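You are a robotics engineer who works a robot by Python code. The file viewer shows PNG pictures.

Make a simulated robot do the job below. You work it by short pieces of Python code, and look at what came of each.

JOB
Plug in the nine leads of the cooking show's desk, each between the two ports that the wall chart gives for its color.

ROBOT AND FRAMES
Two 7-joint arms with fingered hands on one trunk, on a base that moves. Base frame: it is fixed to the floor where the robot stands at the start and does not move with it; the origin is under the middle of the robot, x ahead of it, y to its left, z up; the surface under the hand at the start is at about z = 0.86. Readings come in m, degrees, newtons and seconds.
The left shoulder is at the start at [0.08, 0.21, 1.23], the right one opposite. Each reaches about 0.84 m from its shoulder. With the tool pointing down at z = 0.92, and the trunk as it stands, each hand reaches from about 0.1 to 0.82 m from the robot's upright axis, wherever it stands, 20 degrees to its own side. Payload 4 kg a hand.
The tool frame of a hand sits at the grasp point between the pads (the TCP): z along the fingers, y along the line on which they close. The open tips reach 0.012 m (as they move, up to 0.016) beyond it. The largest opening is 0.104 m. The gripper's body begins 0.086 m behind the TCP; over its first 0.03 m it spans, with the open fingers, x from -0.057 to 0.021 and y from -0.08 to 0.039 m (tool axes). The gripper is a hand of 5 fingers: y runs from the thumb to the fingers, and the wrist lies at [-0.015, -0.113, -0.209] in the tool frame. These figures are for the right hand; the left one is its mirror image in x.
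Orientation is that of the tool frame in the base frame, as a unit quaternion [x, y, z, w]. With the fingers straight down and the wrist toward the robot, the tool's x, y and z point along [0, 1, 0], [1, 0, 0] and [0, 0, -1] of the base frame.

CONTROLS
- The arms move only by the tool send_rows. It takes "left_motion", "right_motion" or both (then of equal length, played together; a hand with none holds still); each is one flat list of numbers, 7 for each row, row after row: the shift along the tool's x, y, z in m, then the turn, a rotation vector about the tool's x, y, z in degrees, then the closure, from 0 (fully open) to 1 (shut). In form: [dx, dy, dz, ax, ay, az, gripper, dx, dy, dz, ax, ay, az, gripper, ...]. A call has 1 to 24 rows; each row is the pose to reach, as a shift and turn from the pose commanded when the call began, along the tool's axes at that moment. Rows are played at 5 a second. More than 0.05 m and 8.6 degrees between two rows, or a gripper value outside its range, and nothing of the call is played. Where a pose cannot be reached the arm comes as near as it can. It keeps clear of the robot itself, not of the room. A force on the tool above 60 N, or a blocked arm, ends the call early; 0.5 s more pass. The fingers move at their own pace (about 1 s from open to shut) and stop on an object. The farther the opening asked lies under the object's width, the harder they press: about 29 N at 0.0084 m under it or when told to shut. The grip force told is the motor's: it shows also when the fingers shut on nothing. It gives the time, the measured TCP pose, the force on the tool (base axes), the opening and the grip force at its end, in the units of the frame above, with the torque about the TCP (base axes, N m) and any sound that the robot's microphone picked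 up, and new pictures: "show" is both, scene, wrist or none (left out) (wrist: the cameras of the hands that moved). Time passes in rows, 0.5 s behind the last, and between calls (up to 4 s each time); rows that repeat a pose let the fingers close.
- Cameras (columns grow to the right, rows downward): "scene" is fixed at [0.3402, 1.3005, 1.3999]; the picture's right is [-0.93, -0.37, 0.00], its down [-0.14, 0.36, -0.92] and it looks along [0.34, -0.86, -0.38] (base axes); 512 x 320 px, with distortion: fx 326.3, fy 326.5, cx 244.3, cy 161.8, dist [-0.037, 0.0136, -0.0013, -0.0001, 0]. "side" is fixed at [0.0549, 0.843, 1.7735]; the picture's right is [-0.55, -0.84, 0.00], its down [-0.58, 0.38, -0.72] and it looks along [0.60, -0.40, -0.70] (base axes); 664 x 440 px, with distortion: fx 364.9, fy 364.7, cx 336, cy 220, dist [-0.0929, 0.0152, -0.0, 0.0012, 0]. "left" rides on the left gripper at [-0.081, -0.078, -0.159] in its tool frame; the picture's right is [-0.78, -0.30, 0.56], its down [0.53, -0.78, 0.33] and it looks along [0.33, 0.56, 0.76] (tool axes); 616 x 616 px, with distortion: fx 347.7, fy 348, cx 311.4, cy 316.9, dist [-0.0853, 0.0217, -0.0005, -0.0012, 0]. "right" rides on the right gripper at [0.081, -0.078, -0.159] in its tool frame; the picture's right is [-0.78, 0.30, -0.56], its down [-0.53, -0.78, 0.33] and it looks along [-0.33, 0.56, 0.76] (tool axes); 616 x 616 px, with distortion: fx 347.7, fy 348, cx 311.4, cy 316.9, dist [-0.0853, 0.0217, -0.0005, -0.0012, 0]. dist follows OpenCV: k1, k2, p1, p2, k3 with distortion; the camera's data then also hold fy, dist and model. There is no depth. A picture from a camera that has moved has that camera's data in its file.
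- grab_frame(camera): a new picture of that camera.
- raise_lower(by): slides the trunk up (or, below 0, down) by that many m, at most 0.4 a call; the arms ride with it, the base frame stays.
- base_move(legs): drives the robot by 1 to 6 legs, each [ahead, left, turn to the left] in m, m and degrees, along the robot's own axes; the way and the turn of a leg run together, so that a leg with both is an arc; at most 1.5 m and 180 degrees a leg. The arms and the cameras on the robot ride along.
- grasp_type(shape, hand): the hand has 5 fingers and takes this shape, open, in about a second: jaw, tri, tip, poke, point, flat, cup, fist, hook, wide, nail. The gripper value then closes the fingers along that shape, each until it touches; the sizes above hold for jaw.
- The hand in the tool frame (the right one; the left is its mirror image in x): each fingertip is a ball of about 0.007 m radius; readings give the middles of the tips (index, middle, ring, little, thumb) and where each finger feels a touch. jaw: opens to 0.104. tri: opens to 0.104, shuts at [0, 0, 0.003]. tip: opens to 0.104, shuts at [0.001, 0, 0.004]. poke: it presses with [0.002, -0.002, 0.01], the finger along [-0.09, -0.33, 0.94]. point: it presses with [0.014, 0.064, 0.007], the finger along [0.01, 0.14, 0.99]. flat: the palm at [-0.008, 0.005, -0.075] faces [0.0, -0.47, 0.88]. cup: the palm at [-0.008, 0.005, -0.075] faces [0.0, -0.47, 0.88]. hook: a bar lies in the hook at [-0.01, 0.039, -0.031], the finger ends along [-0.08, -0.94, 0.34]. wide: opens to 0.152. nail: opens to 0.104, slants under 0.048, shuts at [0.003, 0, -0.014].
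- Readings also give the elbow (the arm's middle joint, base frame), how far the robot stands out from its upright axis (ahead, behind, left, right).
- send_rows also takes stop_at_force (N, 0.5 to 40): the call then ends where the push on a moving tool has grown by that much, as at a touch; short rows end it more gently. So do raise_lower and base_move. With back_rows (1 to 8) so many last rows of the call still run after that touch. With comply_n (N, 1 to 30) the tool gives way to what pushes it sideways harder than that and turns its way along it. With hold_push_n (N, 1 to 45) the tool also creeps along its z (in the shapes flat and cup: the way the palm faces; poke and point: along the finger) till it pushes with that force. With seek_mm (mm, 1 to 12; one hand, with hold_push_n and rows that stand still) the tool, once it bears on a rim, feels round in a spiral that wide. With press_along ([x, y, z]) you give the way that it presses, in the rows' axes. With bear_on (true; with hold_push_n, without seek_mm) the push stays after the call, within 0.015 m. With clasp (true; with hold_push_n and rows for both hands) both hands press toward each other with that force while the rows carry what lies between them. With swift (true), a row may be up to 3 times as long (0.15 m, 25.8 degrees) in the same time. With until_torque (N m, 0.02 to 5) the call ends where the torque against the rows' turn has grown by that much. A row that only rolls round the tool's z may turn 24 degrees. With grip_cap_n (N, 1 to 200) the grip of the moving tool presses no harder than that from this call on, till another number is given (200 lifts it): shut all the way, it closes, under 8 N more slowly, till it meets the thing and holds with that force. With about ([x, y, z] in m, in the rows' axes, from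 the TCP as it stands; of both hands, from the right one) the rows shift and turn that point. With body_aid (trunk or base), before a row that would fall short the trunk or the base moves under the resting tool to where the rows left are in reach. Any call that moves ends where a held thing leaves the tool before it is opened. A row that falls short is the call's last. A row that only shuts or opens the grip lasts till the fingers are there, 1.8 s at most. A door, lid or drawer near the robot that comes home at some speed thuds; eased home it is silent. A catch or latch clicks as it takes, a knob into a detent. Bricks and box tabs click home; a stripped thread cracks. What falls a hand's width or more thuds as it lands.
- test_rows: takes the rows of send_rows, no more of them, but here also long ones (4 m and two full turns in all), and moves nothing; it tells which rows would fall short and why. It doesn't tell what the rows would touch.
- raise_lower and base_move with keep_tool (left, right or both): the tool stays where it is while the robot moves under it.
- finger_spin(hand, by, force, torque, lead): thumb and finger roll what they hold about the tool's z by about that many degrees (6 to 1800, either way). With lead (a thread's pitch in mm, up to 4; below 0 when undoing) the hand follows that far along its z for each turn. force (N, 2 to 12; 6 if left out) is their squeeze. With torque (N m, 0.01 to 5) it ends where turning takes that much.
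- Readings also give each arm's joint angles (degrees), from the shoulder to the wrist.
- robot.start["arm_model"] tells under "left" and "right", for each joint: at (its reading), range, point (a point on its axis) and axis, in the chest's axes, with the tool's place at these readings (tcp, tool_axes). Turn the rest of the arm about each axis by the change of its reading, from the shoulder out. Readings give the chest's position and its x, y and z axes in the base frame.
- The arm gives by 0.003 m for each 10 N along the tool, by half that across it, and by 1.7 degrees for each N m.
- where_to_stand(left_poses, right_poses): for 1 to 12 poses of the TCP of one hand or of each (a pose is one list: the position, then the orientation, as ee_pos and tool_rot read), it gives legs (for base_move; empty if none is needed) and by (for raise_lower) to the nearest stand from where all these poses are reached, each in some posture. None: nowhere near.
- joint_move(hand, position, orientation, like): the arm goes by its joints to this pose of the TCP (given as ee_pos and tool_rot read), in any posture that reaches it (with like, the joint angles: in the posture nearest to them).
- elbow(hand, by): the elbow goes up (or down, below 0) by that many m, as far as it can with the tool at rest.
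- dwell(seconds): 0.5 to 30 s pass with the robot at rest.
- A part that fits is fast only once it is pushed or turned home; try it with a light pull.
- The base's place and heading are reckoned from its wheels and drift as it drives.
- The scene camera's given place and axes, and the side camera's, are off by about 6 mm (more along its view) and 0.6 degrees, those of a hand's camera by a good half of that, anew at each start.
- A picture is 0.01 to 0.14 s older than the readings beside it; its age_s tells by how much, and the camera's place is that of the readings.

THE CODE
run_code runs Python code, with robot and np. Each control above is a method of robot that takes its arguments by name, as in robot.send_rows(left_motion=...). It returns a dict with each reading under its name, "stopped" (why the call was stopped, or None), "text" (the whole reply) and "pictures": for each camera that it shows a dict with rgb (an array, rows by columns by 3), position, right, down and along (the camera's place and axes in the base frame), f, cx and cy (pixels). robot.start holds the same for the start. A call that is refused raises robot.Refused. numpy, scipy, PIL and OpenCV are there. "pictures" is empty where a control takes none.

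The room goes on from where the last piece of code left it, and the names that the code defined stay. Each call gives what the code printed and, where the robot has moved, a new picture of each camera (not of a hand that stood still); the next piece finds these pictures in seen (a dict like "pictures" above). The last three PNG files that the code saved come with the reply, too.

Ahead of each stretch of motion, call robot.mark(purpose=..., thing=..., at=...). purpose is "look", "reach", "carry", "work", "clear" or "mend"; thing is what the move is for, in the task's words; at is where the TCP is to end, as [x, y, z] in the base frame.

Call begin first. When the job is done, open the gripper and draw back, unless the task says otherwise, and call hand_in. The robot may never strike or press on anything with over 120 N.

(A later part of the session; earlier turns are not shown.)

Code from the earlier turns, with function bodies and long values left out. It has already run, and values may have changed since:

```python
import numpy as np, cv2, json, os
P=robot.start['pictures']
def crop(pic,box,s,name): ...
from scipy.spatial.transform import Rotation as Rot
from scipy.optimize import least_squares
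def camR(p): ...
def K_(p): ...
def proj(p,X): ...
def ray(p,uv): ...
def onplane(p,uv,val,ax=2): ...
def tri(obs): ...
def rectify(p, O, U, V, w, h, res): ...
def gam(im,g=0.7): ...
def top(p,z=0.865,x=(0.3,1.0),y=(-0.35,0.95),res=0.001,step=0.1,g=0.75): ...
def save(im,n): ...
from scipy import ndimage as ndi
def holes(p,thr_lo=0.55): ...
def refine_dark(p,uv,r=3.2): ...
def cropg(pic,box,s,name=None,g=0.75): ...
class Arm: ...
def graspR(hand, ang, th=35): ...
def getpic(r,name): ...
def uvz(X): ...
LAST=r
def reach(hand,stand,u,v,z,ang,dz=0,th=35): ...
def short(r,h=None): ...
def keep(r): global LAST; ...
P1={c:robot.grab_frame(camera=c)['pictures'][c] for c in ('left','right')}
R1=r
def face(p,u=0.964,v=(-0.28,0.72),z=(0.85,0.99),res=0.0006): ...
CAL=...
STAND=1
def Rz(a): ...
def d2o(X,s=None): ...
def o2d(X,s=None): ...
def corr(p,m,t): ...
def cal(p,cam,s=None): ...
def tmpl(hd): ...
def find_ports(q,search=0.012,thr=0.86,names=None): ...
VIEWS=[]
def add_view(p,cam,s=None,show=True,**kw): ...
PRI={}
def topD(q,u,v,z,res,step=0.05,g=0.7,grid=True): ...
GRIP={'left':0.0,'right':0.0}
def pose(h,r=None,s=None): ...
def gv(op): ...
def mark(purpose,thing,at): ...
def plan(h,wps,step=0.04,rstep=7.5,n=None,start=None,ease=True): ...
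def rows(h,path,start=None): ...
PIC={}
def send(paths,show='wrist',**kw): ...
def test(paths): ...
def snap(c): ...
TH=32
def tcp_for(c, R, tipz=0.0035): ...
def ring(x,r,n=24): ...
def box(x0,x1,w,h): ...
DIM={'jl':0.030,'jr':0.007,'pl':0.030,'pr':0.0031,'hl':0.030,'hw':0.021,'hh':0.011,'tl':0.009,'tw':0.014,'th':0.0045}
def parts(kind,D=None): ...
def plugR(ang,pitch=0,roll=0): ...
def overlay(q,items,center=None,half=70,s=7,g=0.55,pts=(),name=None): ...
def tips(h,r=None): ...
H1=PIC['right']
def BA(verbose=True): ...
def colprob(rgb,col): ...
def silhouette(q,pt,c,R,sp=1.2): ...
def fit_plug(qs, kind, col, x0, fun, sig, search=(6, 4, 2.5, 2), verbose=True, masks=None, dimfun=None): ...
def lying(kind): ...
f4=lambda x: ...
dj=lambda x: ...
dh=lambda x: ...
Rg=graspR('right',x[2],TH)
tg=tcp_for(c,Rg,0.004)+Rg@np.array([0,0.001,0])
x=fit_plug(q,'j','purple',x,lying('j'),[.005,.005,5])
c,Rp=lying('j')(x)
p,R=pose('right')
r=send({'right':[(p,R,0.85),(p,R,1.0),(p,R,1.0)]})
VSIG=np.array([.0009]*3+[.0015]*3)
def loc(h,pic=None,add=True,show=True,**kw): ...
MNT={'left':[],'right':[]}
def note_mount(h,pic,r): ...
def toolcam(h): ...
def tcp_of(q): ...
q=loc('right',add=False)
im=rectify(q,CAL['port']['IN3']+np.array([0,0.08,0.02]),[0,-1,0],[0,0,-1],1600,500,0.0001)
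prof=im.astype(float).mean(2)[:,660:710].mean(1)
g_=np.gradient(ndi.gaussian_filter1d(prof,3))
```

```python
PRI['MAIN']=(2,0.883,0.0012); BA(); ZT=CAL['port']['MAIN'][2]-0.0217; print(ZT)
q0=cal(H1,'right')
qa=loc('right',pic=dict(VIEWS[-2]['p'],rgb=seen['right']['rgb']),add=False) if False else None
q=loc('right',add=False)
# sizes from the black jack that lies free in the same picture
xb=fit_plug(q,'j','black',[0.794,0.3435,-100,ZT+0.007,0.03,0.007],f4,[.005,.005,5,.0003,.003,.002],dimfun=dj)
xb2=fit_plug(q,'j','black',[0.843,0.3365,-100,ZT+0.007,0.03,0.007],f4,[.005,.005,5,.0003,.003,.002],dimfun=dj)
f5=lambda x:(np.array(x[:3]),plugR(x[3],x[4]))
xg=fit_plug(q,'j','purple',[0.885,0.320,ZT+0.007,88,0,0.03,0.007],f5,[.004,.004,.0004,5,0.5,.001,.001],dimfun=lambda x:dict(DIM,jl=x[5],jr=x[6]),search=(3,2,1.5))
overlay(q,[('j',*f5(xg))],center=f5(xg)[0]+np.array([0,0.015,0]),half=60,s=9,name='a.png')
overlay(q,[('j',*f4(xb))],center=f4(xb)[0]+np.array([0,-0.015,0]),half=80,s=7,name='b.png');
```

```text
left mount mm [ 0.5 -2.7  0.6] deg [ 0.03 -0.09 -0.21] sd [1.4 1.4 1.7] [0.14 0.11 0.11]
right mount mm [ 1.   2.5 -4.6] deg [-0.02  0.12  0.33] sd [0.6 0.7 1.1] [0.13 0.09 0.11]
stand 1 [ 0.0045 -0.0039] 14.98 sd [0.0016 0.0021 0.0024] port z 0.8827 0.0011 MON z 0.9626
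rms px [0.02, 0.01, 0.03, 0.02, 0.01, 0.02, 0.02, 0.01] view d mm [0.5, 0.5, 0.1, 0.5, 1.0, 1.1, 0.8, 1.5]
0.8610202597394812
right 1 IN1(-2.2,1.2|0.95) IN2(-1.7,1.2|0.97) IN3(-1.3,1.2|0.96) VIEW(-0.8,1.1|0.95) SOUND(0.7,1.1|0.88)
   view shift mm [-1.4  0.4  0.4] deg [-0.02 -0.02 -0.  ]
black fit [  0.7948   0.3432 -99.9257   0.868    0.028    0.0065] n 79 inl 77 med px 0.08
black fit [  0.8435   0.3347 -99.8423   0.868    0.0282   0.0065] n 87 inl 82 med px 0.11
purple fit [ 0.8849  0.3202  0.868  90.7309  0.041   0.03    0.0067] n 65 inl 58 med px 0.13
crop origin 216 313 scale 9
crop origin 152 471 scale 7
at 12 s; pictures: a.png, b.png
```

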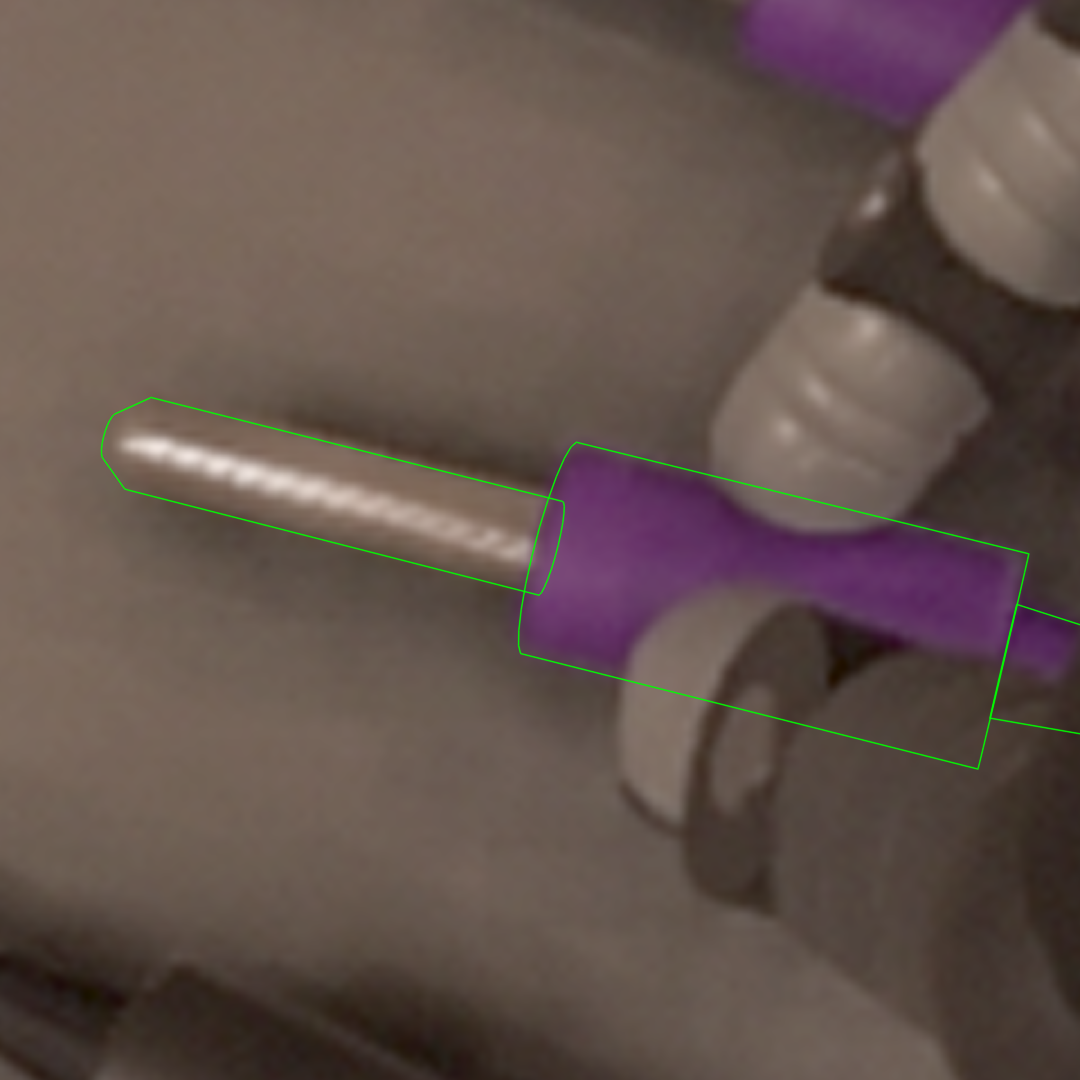

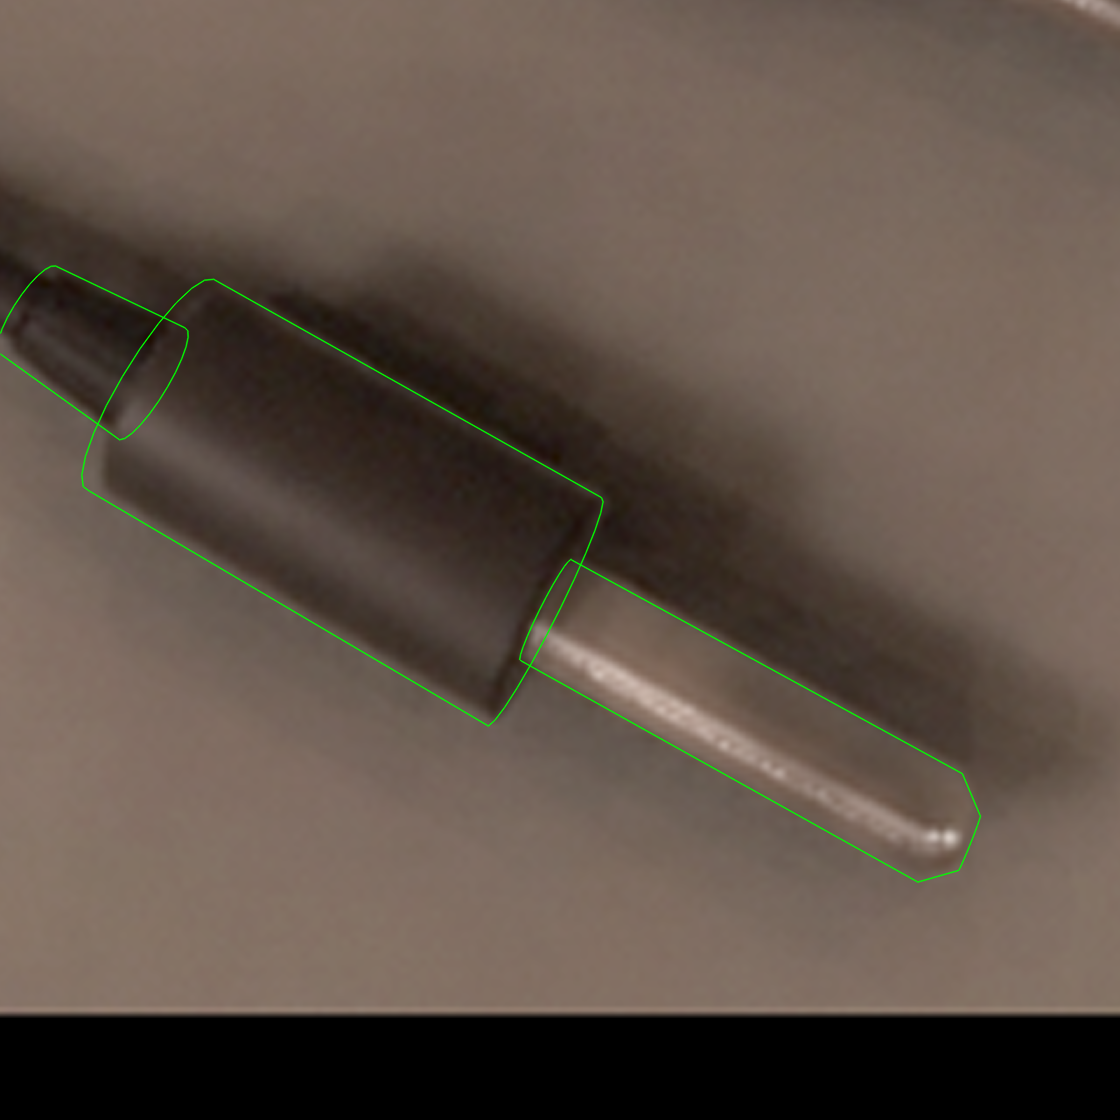

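```python
DIM.update(jl=0.028,jr=0.0065,pl=0.030,pr=0.0032)
HELD={}
def set_held(h,q,kind,col,c,R):
    p,Rt=tcp_of(q); HELD[h]={'kind':kind,'col':col,'c':Rt.T@(c-p),'R':Rt.T@R}
    R0=graspR(h,0,TH).T
    print('in hand: centre',(HELD[h]['c']*1e3).round(1),'skew yaw,pitch(-up),roll',Rot.from_matrix(R0.T@HELD[h]['R']).as_euler('ZYX',degrees=True).round(1))
def tcp_plug(h,c,ang,pitch=0,roll=0):
    H=HELD[h]; R=plugR(ang,pitch,roll)@H['R'].T; return np.array(c,float)-R@H['c'],R
def tiplen(kind): return DIM['jl']/2+DIM['pl'] if kind=='j' else DIM['hl']/2+DIM['tl']
xg=fit_plug(q,'j','purple',[0.885,0.320,ZT+0.0067,90,0],f5,[.004,.004,.0004,5,0.5],search=(3,2,1.5),dimfun=lambda x:dict(DIM,jl=0.029,jr=0.0067))
set_held('right',q,'j','purple',*f5(xg)); G0=PIC['right']
def pre(h,port,gap):
    return CAL['port'][port]-np.array([tiplen(HELD[h]['kind'])+gap,0,0])
h='right'; c0=f5(xg)[0]
wps=[tcp_plug(h,c0+[-0.003,0,0.03],90),tcp_plug(h,[0.84,0.22,0.945],65),tcp_plug(h,[0.80,0.02,0.95],15),tcp_plug(h,[0.79,-0.16,0.93],-15),tcp_plug(h,[0.82,-0.21,0.915],-15),tcp_plug(h,pre(h,'GUEST',0.04)+[0,-0.005,0.008],-3),tcp_plug(h,pre(h,'GUEST',0.012),0)]
pth=plan(h,wps,step=0.042); print(len(pth))
t=test({h:pth})
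if 'every row is in reach' in t['text']:
    mark('carry','purple lead',wps[-1][0]); r=send({h:pth})
```

```text
purple fit [ 0.885   0.3208  0.8677 90.5798 -0.0221] n 59 inl 55 med px 0.13
in hand: centre [-1.6  0.6  7.5] skew yaw,pitch(-up),roll [3.2 0.1 0.1]
21
every row is in reach
right fingertips at the last pose, as now bent (base frame): [[0.925, 0.066, 0.887], [0.883, 0.07, 0.931], [0.865, 0.071, 0.929], [0.853, 0.068, 0.928], [0.919, 0.084, 0.888]]
right t 12.5 pos [0.7753, 0.5288, 0.9017] F [0.2, 0.0, -0.4] M [-0.02, -0.01, 0.0] open 0.0 grip 8.5 q [-41.3, 40.8, -1.3, 61.6, -9.5, -56.2, 59.9] elb [0.5244, 0.1463, 0.9902]
  stopped: stopped in row 3 (right hand): the held thing left the tool; the commanded pose is now the measured one {"right joints allow a turn about the tool's z of": [70.0, -110.0], 'stopped in row 3 (right hand)': 'the held thing left the tool; the commanded pose is now the measured one'}
   D [0.8823 0.3154 0.9017] err mm [-23.1 477.3  11.7] deg [ 0.1  0.3 88.2] rows 21
at 13 s; pictures: scene, right, side
```

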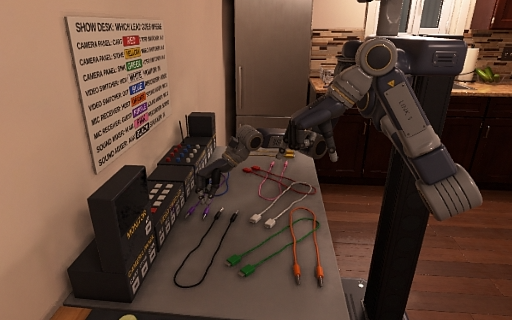

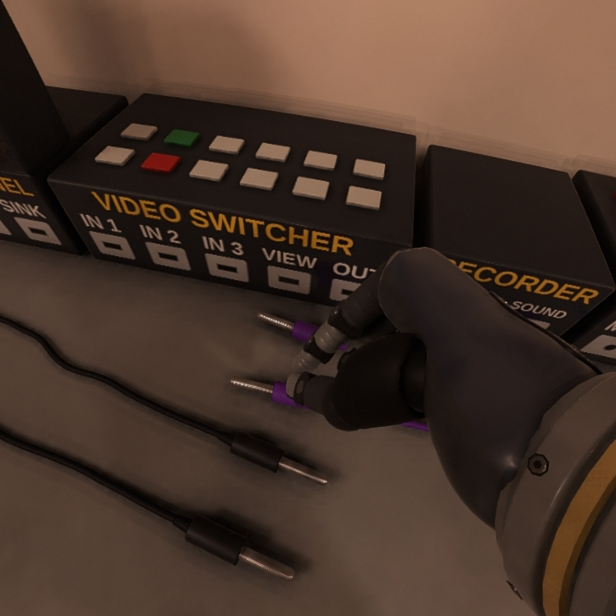

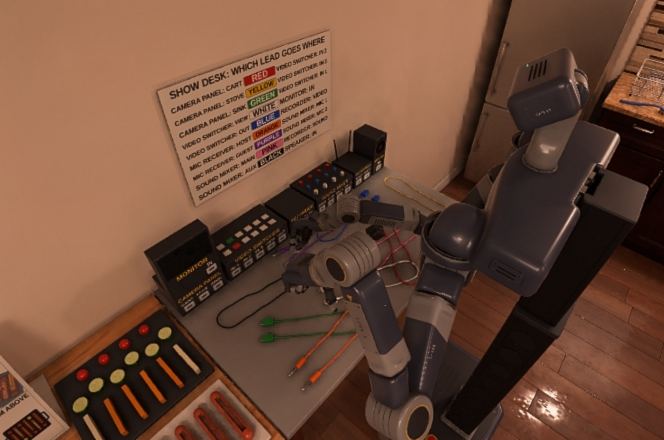

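```python
print(LAST['right_fingertips'],LAST.get('right_touch'))
q=loc('right')
x=fit_plug(q,'j','purple',[0.885,0.321,90],lying('j'),[.005,.005,5],dimfun=lambda x:dict(DIM,jl=0.029,jr=0.0067))
overlay(q,[('j',*lying('j')(x))],half=80,s=7,pts=tips('right'),name='a.png');
```

```text
[[0.0009, 0.0067, 0.0053], [-0.0088, -0.0035, -0.0481], [-0.0249, -0.0065, -0.0547], [-0.0369, -0.0075, -0.0619], [-0.0005, -0.0064, 0.0032]] None
right 1 SINK(-1.0,1.3|0.96) IN1(-0.7,1.2|0.97) IN2(-0.4,1.1|0.97) IN3(-0.2,1.1|0.97) VIEW(0.0,1.1|0.95)
   view shift mm [-0.6 -0.2 -0.1] deg [-0.02 -0.   -0.02]
purple fit [ 0.8831  0.3205 88.7052] n 61 inl 60 med px 0.1
crop origin 215 315 scale 7
at 13 s; pictures: a.png
```

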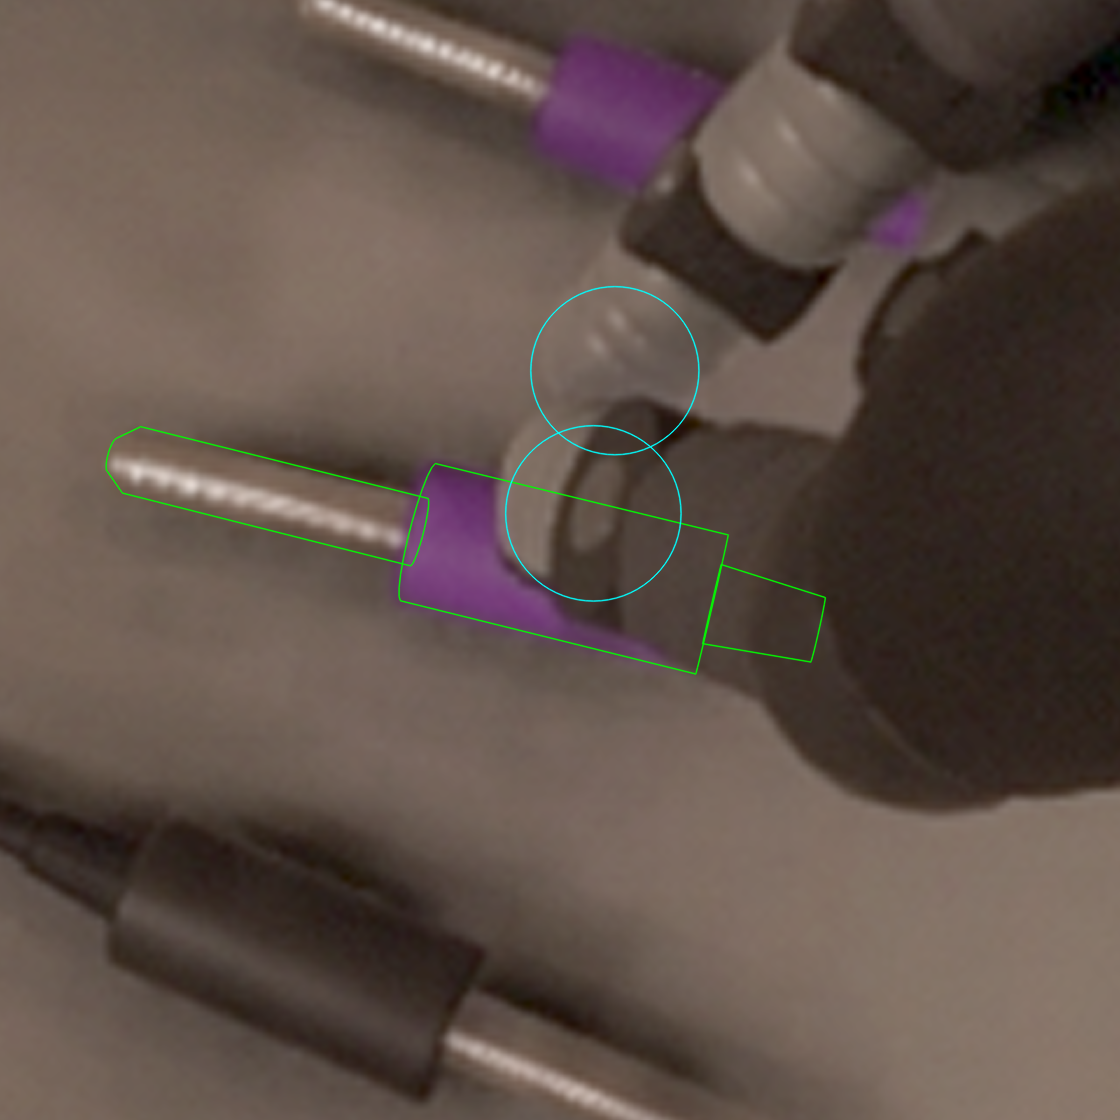

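```python
pl=snap('left'); ql=loc('left',add=False)
p,R=tcp_of(q)
def axes(qq,p,R,half,s,g=0.5,grid=None):
    c=proj(qq,p+R@np.array([0,0,-0.04])); x0,y0=int(c[0])-half,int(c[1])-half
    M=np.array([[s,0,-x0*s+(s-1)/2],[0,s,-y0*s+(s-1)/2]],float)
    im=cv2.warpAffine(gam(qq['rgb'],g),M,(2*half*s,2*half*s),flags=cv2.INTER_CUBIC); f=lambda X:tuple((proj(qq,X)@M[:,:2].T+M[:,2]).astype(int))
    for i,cc in enumerate([(255,0,0),(0,255,0),(0,100,255)]): cv2.line(im,f(p),f(p+R[:,i]*0.02),cc,1)
    for X in grid or []: cv2.circle(im,f(p+R@np.array(X)),3,(0,255,255),-1)
    print(x0,y0,s); return im
save(axes(ql,p,R,90,6,grid=LAST['right_fingertips']),'a.png')
ps=snap('scene'); qs=cal(ps,'scene'); pL,RL=pose('left')
save(axes(qs,pL,RL,40,12,grid=LAST['left_fingertips']),'b.png')
save(axes(qs,p,R,40,12,grid=LAST['right_fingertips']),'c.png')
```

```text
left 1 STOVE(-0.2,1.0|0.97) SINK(-0.0,1.0|0.96) IN1(0.1,0.9|0.97) IN2(0.2,0.9|0.97) IN3(0.4,0.8|0.97) VIEW(0.4,0.8|0.96) MON(-0.1,0.7|0.97)
   view shift mm [-0.6 -0.2  0.1] deg [-0.02  0.03 -0.01]
371 54 6
266 100 12
166 148 12
at 13 s; pictures: a.png, b.png, c.png
```

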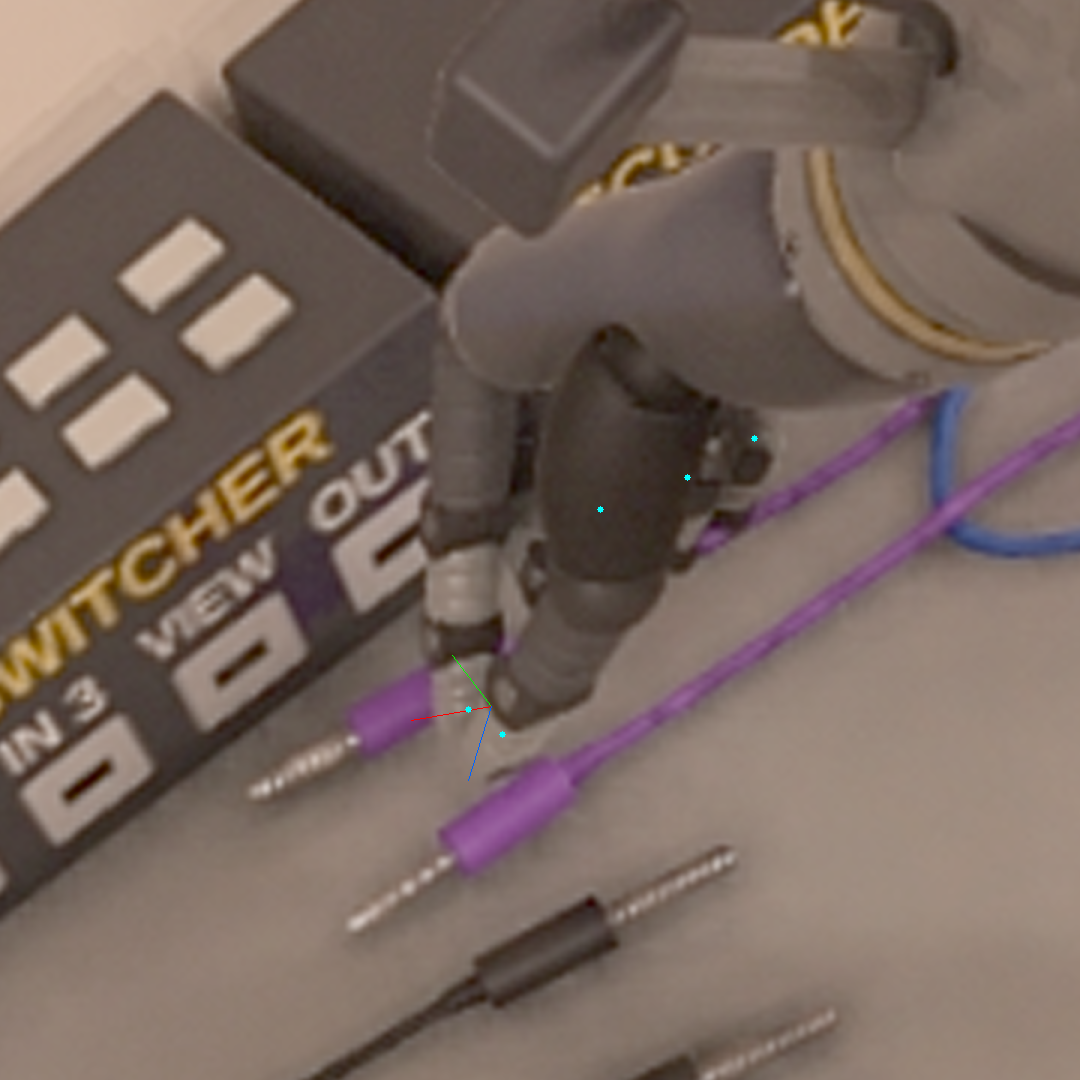

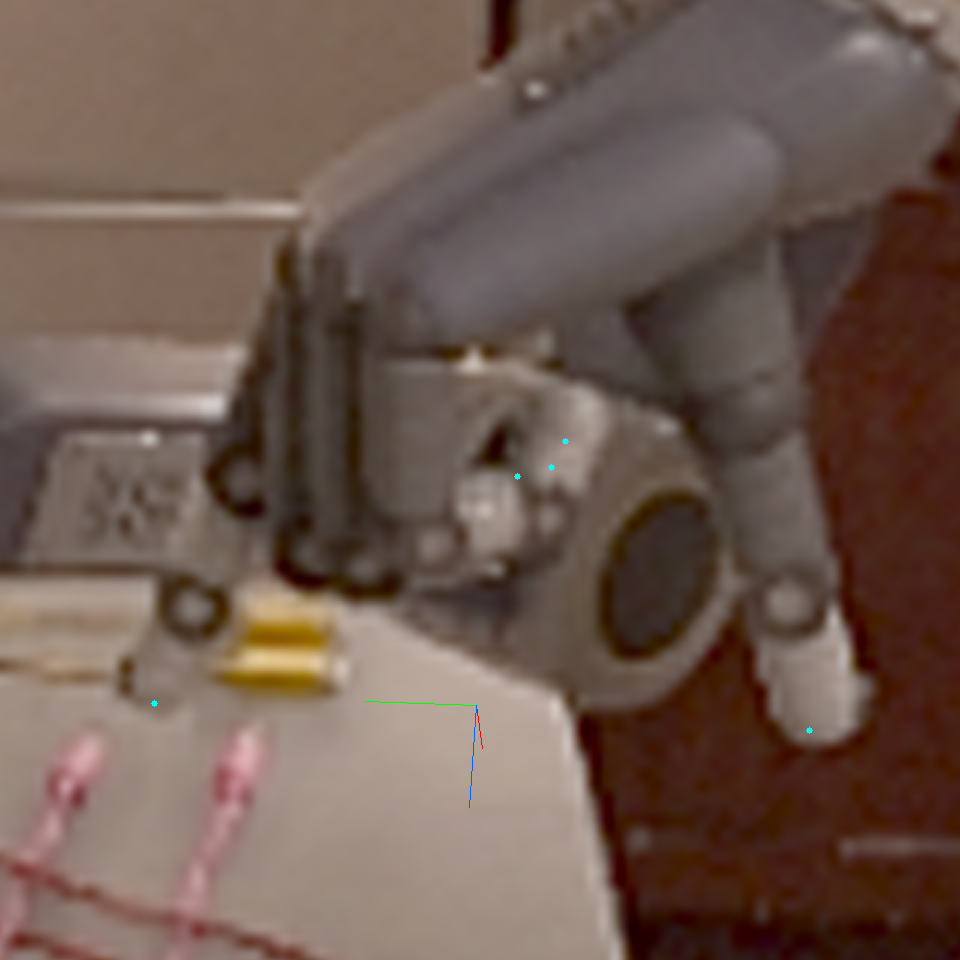

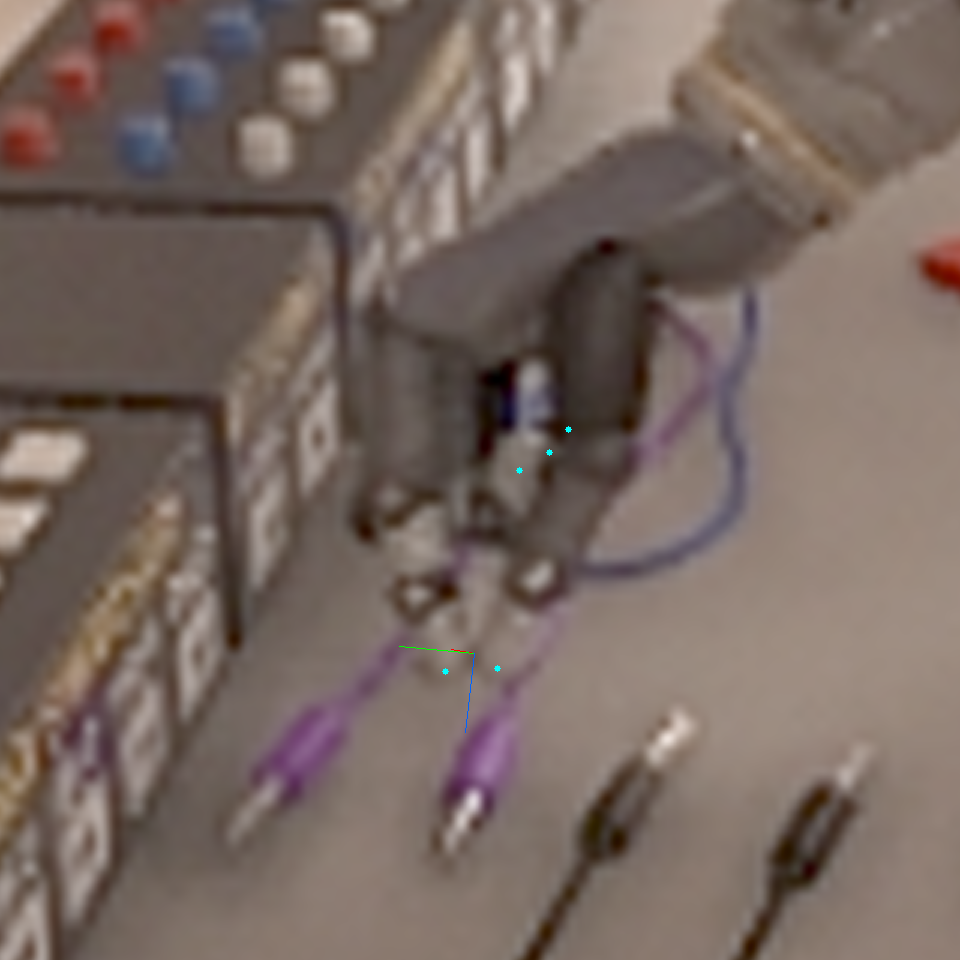

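```python
c,Rp=lying('j')(x); TH=24; Rg=graspR('right',x[2]-3,TH)
mark('mend','purple lead',c)
keep(robot.grasp_type(shape='nail',hand='right')); GRIP['right']=0.0
tg=tcp_for(c,Rg,-0.006)
pth=plan('right',[(tg+np.array([0,0,0.028]),Rg,gv(0.026))],n=4); pth=[(p_,R_,gv(0.026)) for p_,R_,g_ in pth]
r=send({'right':pth}); print(r['right_fingertips'])
q=loc('right'); p,R=tcp_of(q)
overlay(q,[('j',c,Rp)],half=80,s=7,pts=tips('right'),name='a.png');
pl=snap('left'); ql=loc('left',add=False,show=False); save(axes(ql,p,R,70,8,grid=LAST['right_fingertips']),'b.png')
ps=snap('scene'); qs=cal(ps,'scene'); save(axes(qs,p,R,30,16,grid=LAST['right_fingertips']),'c.png')
```

```text
right t 14.8 pos [0.774, 0.5365, 0.8895] F [-0.6, -0.4, -1.0] M [-0.01, 0.01, 0.0] open 0.031 grip 0.7 q [-42.8, 45.6, -3.3, 54.2, -14.1, -59.3, 60.5] elb [0.5284, 0.1606, 1.0057]
  stopped: None {"right joints allow a turn about the tool's z of": [50.0, -100.0]}
   D [0.883  0.3232 0.8895] err mm [-0.3  0.3 -0.5] deg [-0.  -0.2 -0. ] rows 4
[[0.0019, 0.02, -0.0142], [-0.0089, -0.004, -0.0463], [-0.0249, -0.0065, -0.0547], [-0.0361, -0.0089, -0.0626], [0.0021, -0.0242, -0.0148]]
right 1 IN1(1.4,-0.9|0.97) IN2(1.4,-0.9|0.98) IN3(1.4,-1.0|0.97) VIEW(1.4,-1.0|0.96)
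   view shift mm [ 0.1 -1.2  0.8] deg [ 0.01  0.04 -0.02]
crop origin 222 310 scale 7
383 85 8
175 163 16
at 15 s; pictures: scene, right, side, a.png, b.png, c.png
```

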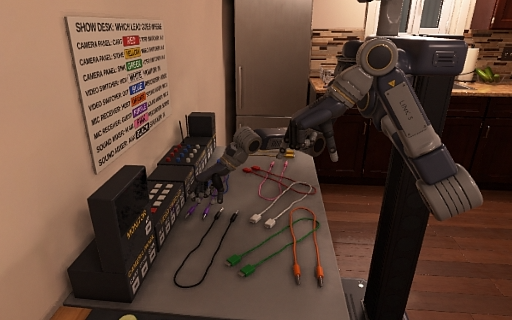

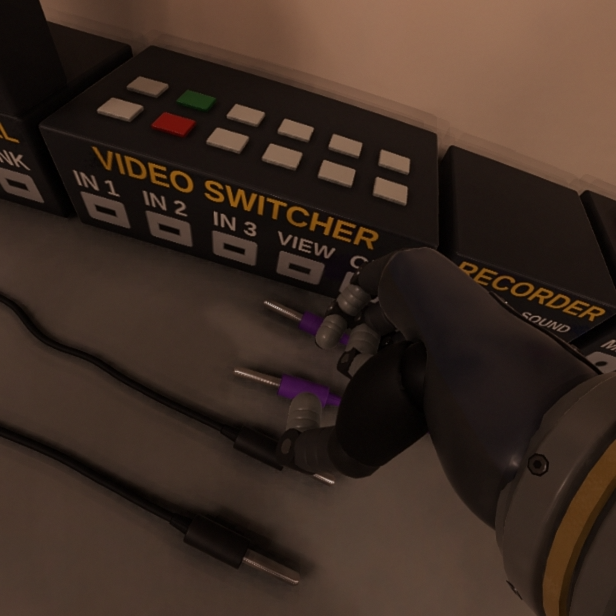

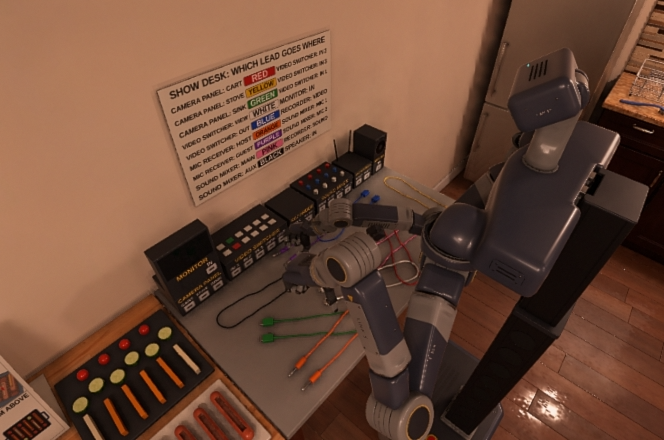

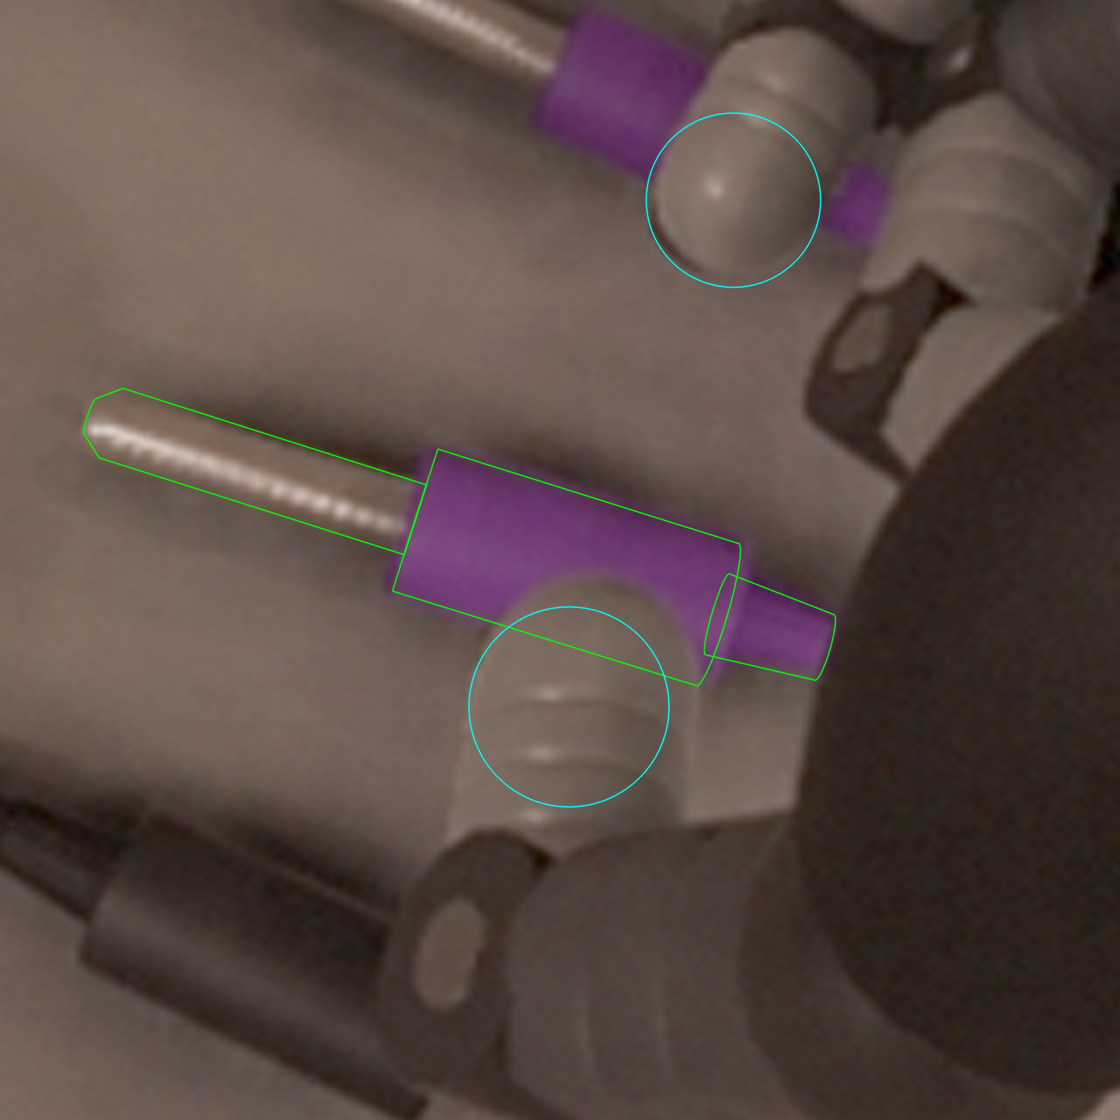

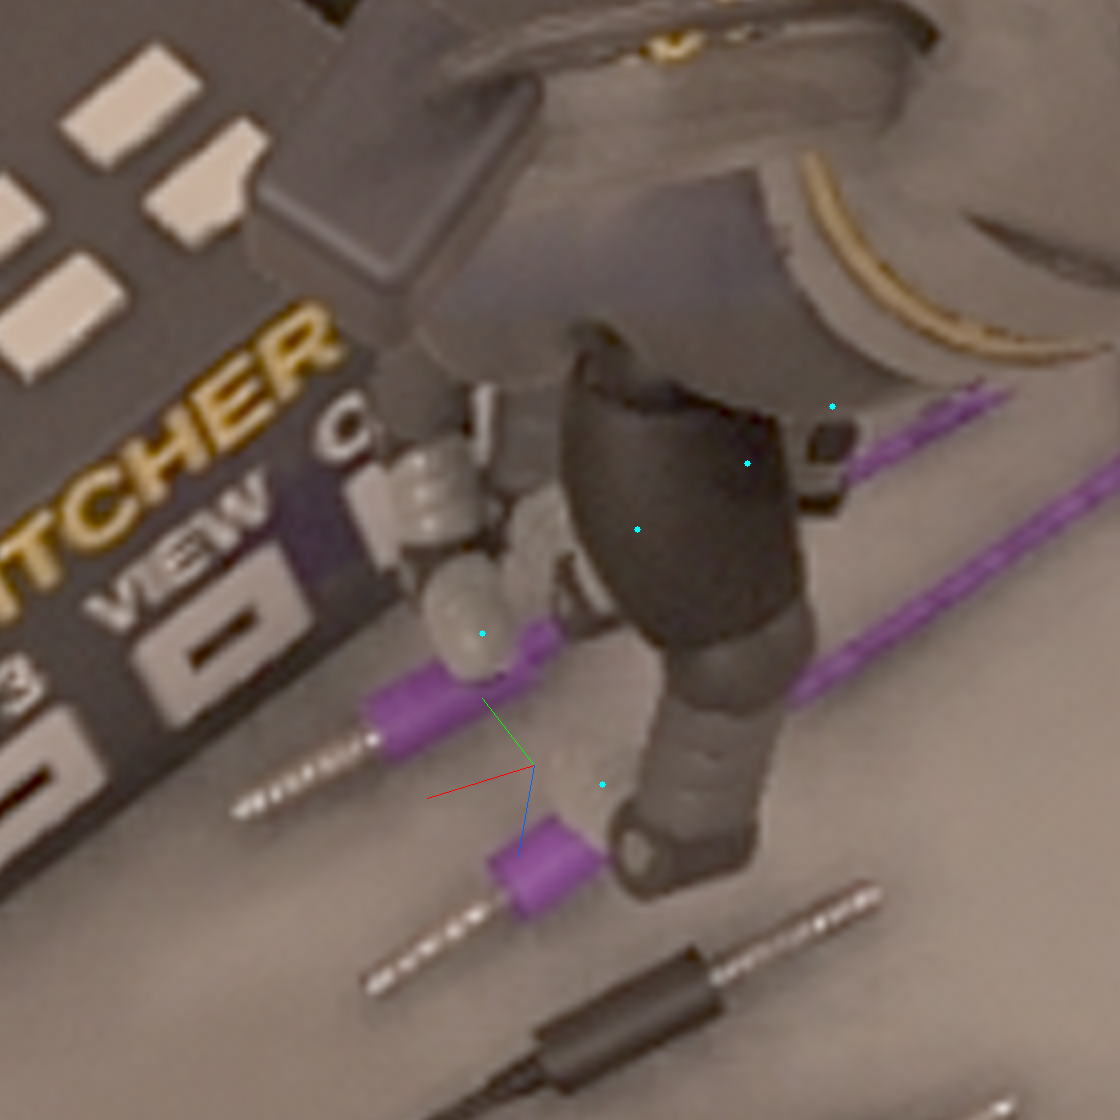

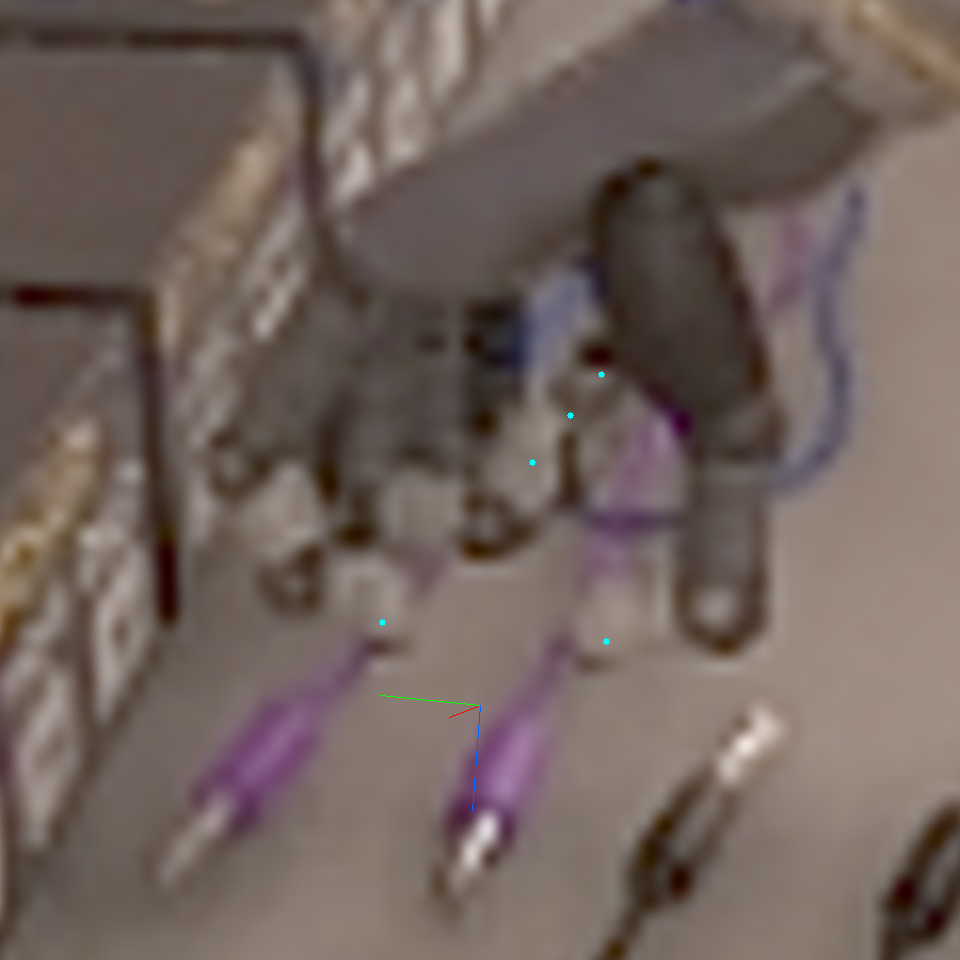

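```python
TH=38; h='right'
x=fit_plug(q,'j','purple',x,lying('j'),[.005,.005,5],dimfun=lambda x:dict(DIM,jl=0.029,jr=0.0067))
c,Rp=lying('j')(x); Rg=graspR(h,x[2]-2,TH)
print([reach('right',(0.33,0.1,0),0.95,v,0.882,0,th=TH) for v in (0.1,0.052,0.005,-0.043,-0.164,-0.243)])
keep(robot.grasp_type(shape='tip',hand=h)); GRIP[h]=0.0
tg=tcp_for(c,Rg,0.004)+Rg@np.array([0,0.0007,0])
g=gv(0.024)
pth=plan(h,[(tg+np.array([0,0,0.022]),Rg)],n=4); pth=[(p_,R_,g) for p_,R_,g_ in pth]; GRIP[h]=g
pth+=plan(h,[(tg+np.array([0,0,0.003]),Rg)],n=3,start=pth[-1][:2])
r=send({h:pth}); print(r['right_fingertips'])
q=loc(h); x=fit_plug(q,'j','purple',x,lying('j'),[.005,.005,5],dimfun=lambda x:dict(DIM,jl=0.029,jr=0.0067))
c,Rp=lying('j')(x); p,R=tcp_of(q); print('plug in tool',R.T@(c-p),'tcp z',p[2])
overlay(q,[('j',c,Rp)],half=70,s=7,pts=tips(h),name='a.png');
```

```text
purple fit [ 0.8832  0.3208 89.872 ] n 80 inl 71 med px 0.16
[33, 38, 41, 44, 53, 60]
right t 17.6 pos [0.7752, 0.5321, 0.8745] F [-0.4, -0.3, 0.2] M [-0.01, 0.01, -0.04] open 0.0218 grip 0.1 q [-39.5, 37.0, 0.0, 59.1, -1.8, -44.8, 54.7] elb [0.523, 0.1289, 0.9779]
  stopped: None {"right joints allow a turn about the tool's z of": [80.0, -90.0]}
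   D [0.883  0.3186 0.8745] err mm [-0.8  0.3  0.8] deg [ 0.  -0.2  0.1] rows 7
[[-0.0006, 0.0189, 0.0038], [-0.0089, -0.004, -0.0463], [-0.0249, -0.0065, -0.0547], [-0.0361, -0.0089, -0.0626], [0.0005, -0.0201, 0.0034]]
right 1 SINK(-0.2,0.4|0.97) IN1(-0.3,0.3|0.97) IN2(-0.2,0.3|0.97) IN3(-0.2,0.2|0.95) VIEW(-0.2,0.2|0.95) SOUND(0.0,-0.0|0.96)
   view shift mm [-0.1  0.3  0.1] deg [-0.02  0.06 -0.03]
purple fit [ 0.883   0.3202 89.8976] n 111 inl 98 med px 0.19
plug in tool [-0.0027  0.0003  0.0077] tcp z 0.8752824838684159
crop origin 232 310 scale 7
at 18 s; pictures: scene, right, side, a.png
```

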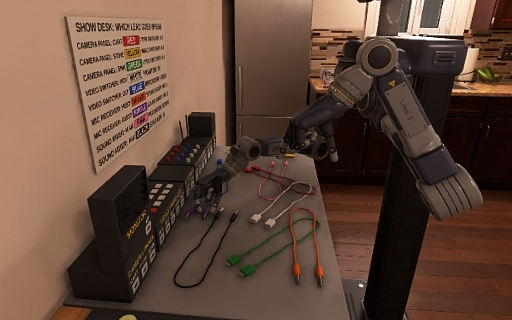

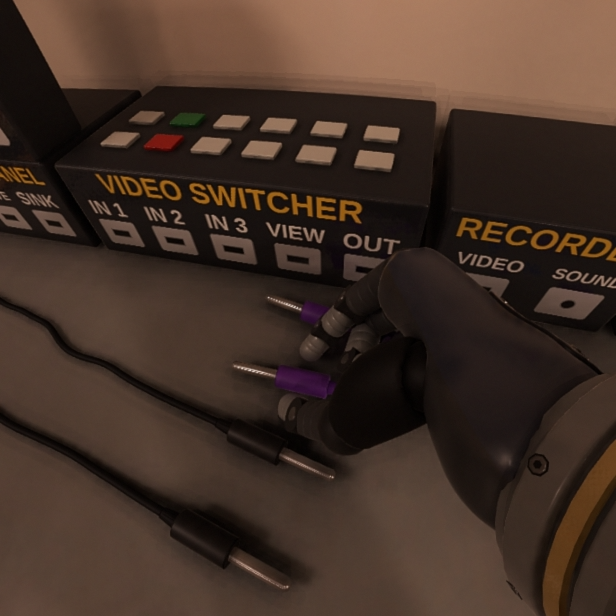

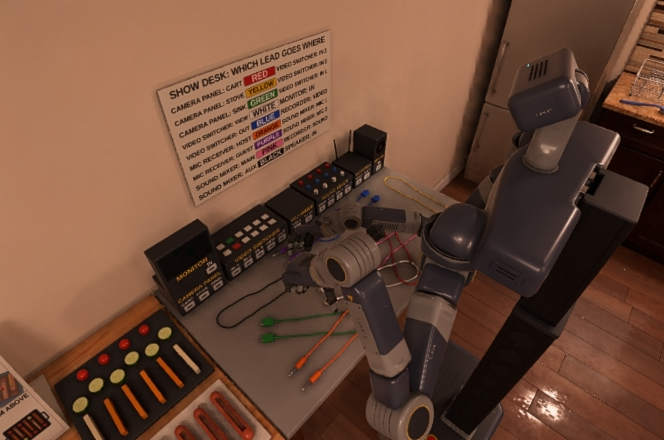

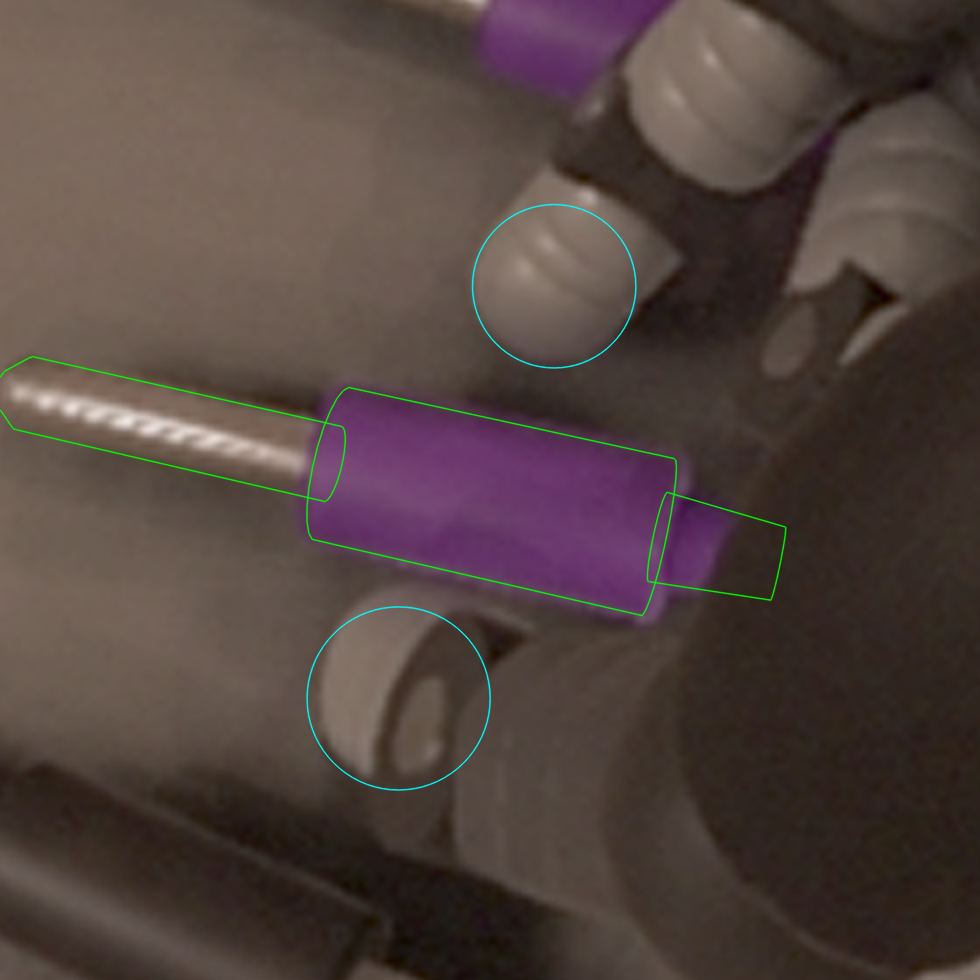

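```python
def still(h,gs,**kw):
    a={h+'_motion':[float(x) for g in gs for x in [0,0,0,0,0,0,g]]}
    r=keep(robot.send_rows(**a,show='wrist',**kw)); GRIP[h]=gs[-1]
    for c_,p_ in r['pictures'].items(): PIC[c_]=p_
    short(r,h); print('   D',pose(h)[0],'tips',r[h+'_fingertips'][0],r[h+'_fingertips'][4]); return r
def axis_tool(h,d): return [float(a) for a in pose(h)[1].T@np.array(d,float)]
r=still(h,[GRIP[h]]*5,hold_push_n=4,press_along=axis_tool(h,[0,0,-1]))
q=loc(h); x=fit_plug(q,'j','purple',x,lying('j'),[.005,.005,5],dimfun=lambda x:dict(DIM,jl=0.029,jr=0.0067))
c,Rp=lying('j')(x); p,R=tcp_of(q); print('plug in tool',R.T@(c-p),'tcp z',p[2])
overlay(q,[('j',c,Rp)],half=70,s=7,pts=tips(h),name='a.png');
r=still(h,[1,1,1],hold_push_n=4,press_along=axis_tool(h,[0,0,-1]),grip_cap_n=10)
q=loc(h); p,R=tcp_of(q); print('plug in tool',R.T@(c-p),'tcp z',p[2])
overlay(q,[('j',c,Rp)],half=70,s=7,pts=tips(h),name='b.png');
```

```text
right t 18.8 pos [0.7767, 0.5313, 0.8721] F [-0.7, -1.7, 3.9] M [-0.01, 0.08, 0.03] open 0.0224 grip 0.1 q [-39.4, 36.9, 0.0, 58.6, -1.6, -44.0, 54.6] elb [0.523, 0.1289, 0.9779]
  stopped: None {'left_mean force': [-0.12, -0.04, 0.16], 'right_mean force': [-0.06, -0.38, 2.6], 'right_touch': [[-0.0056, 0.0202, 0.0108], None, None, None, [-0.0051, -0.0219, 0.0118]], "right joints allow a turn about the tool's z of": [80.0, -90.0]}
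   D [0.8843 0.3175 0.8721] tips [-0.0006, 0.0189, 0.0038] [0.0013, -0.0204, 0.0035]
right 1 SINK(2.9,-0.8|0.98) IN1(2.2,-0.7|0.97) IN2(1.9,-0.7|0.97) IN3(1.6,-0.6|0.96) VIEW(1.4,-0.6|0.95)
   view shift mm [ 0.7 -0.8 -0.2] deg [0.01 0.07 0.04]
purple fit [ 0.8831  0.3201 89.8303] n 112 inl 92 med px 0.18
plug in tool [-0.0011 -0.0003  0.006 ] tcp z 0.8729296850502091
crop origin 231 309 scale 7
right t 19.9 pos [0.7761, 0.5312, 0.8714] F [0.4, 1.9, 2.3] M [0.03, 0.02, -0.05] open 0.0096 grip 10.4 q [-39.4, 36.8, 0.0, 58.8, -1.7, -44.1, 54.7] elb [0.5218, 0.1269, 0.978]
  stopped: None {'left_mean force': [-0.02, 0.15, -0.11], 'right_mean force': [-0.79, -0.22, 4.08], 'right_touch': [[-0.0006, 0.0062, 0.0044], None, None, None, [0.0005, -0.0086, 0.0054]], "right joints allow a turn about the tool's z of": [80.0, -90.0]}
   D [0.8837 0.3175 0.8714] tips [0.0011, 0.0106, 0.0042] [0.0019, -0.0137, 0.0033]
right 1 SINK(1.8,0.5|0.97) IN1(1.5,0.5|0.97) IN2(1.5,0.5|0.97) IN3(1.4,0.5|0.96) VIEW(1.3,0.5|0.96)
   view shift mm [ 0.2 -1.  -0.6] deg [-0.02  0.05  0.  ]
plug in tool [-0.001   0.0004  0.0058] tcp z 0.872716543885521
crop origin 231 308 scale 7
at 20 s; pictures: scene, right, side, a.png, b.png
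```

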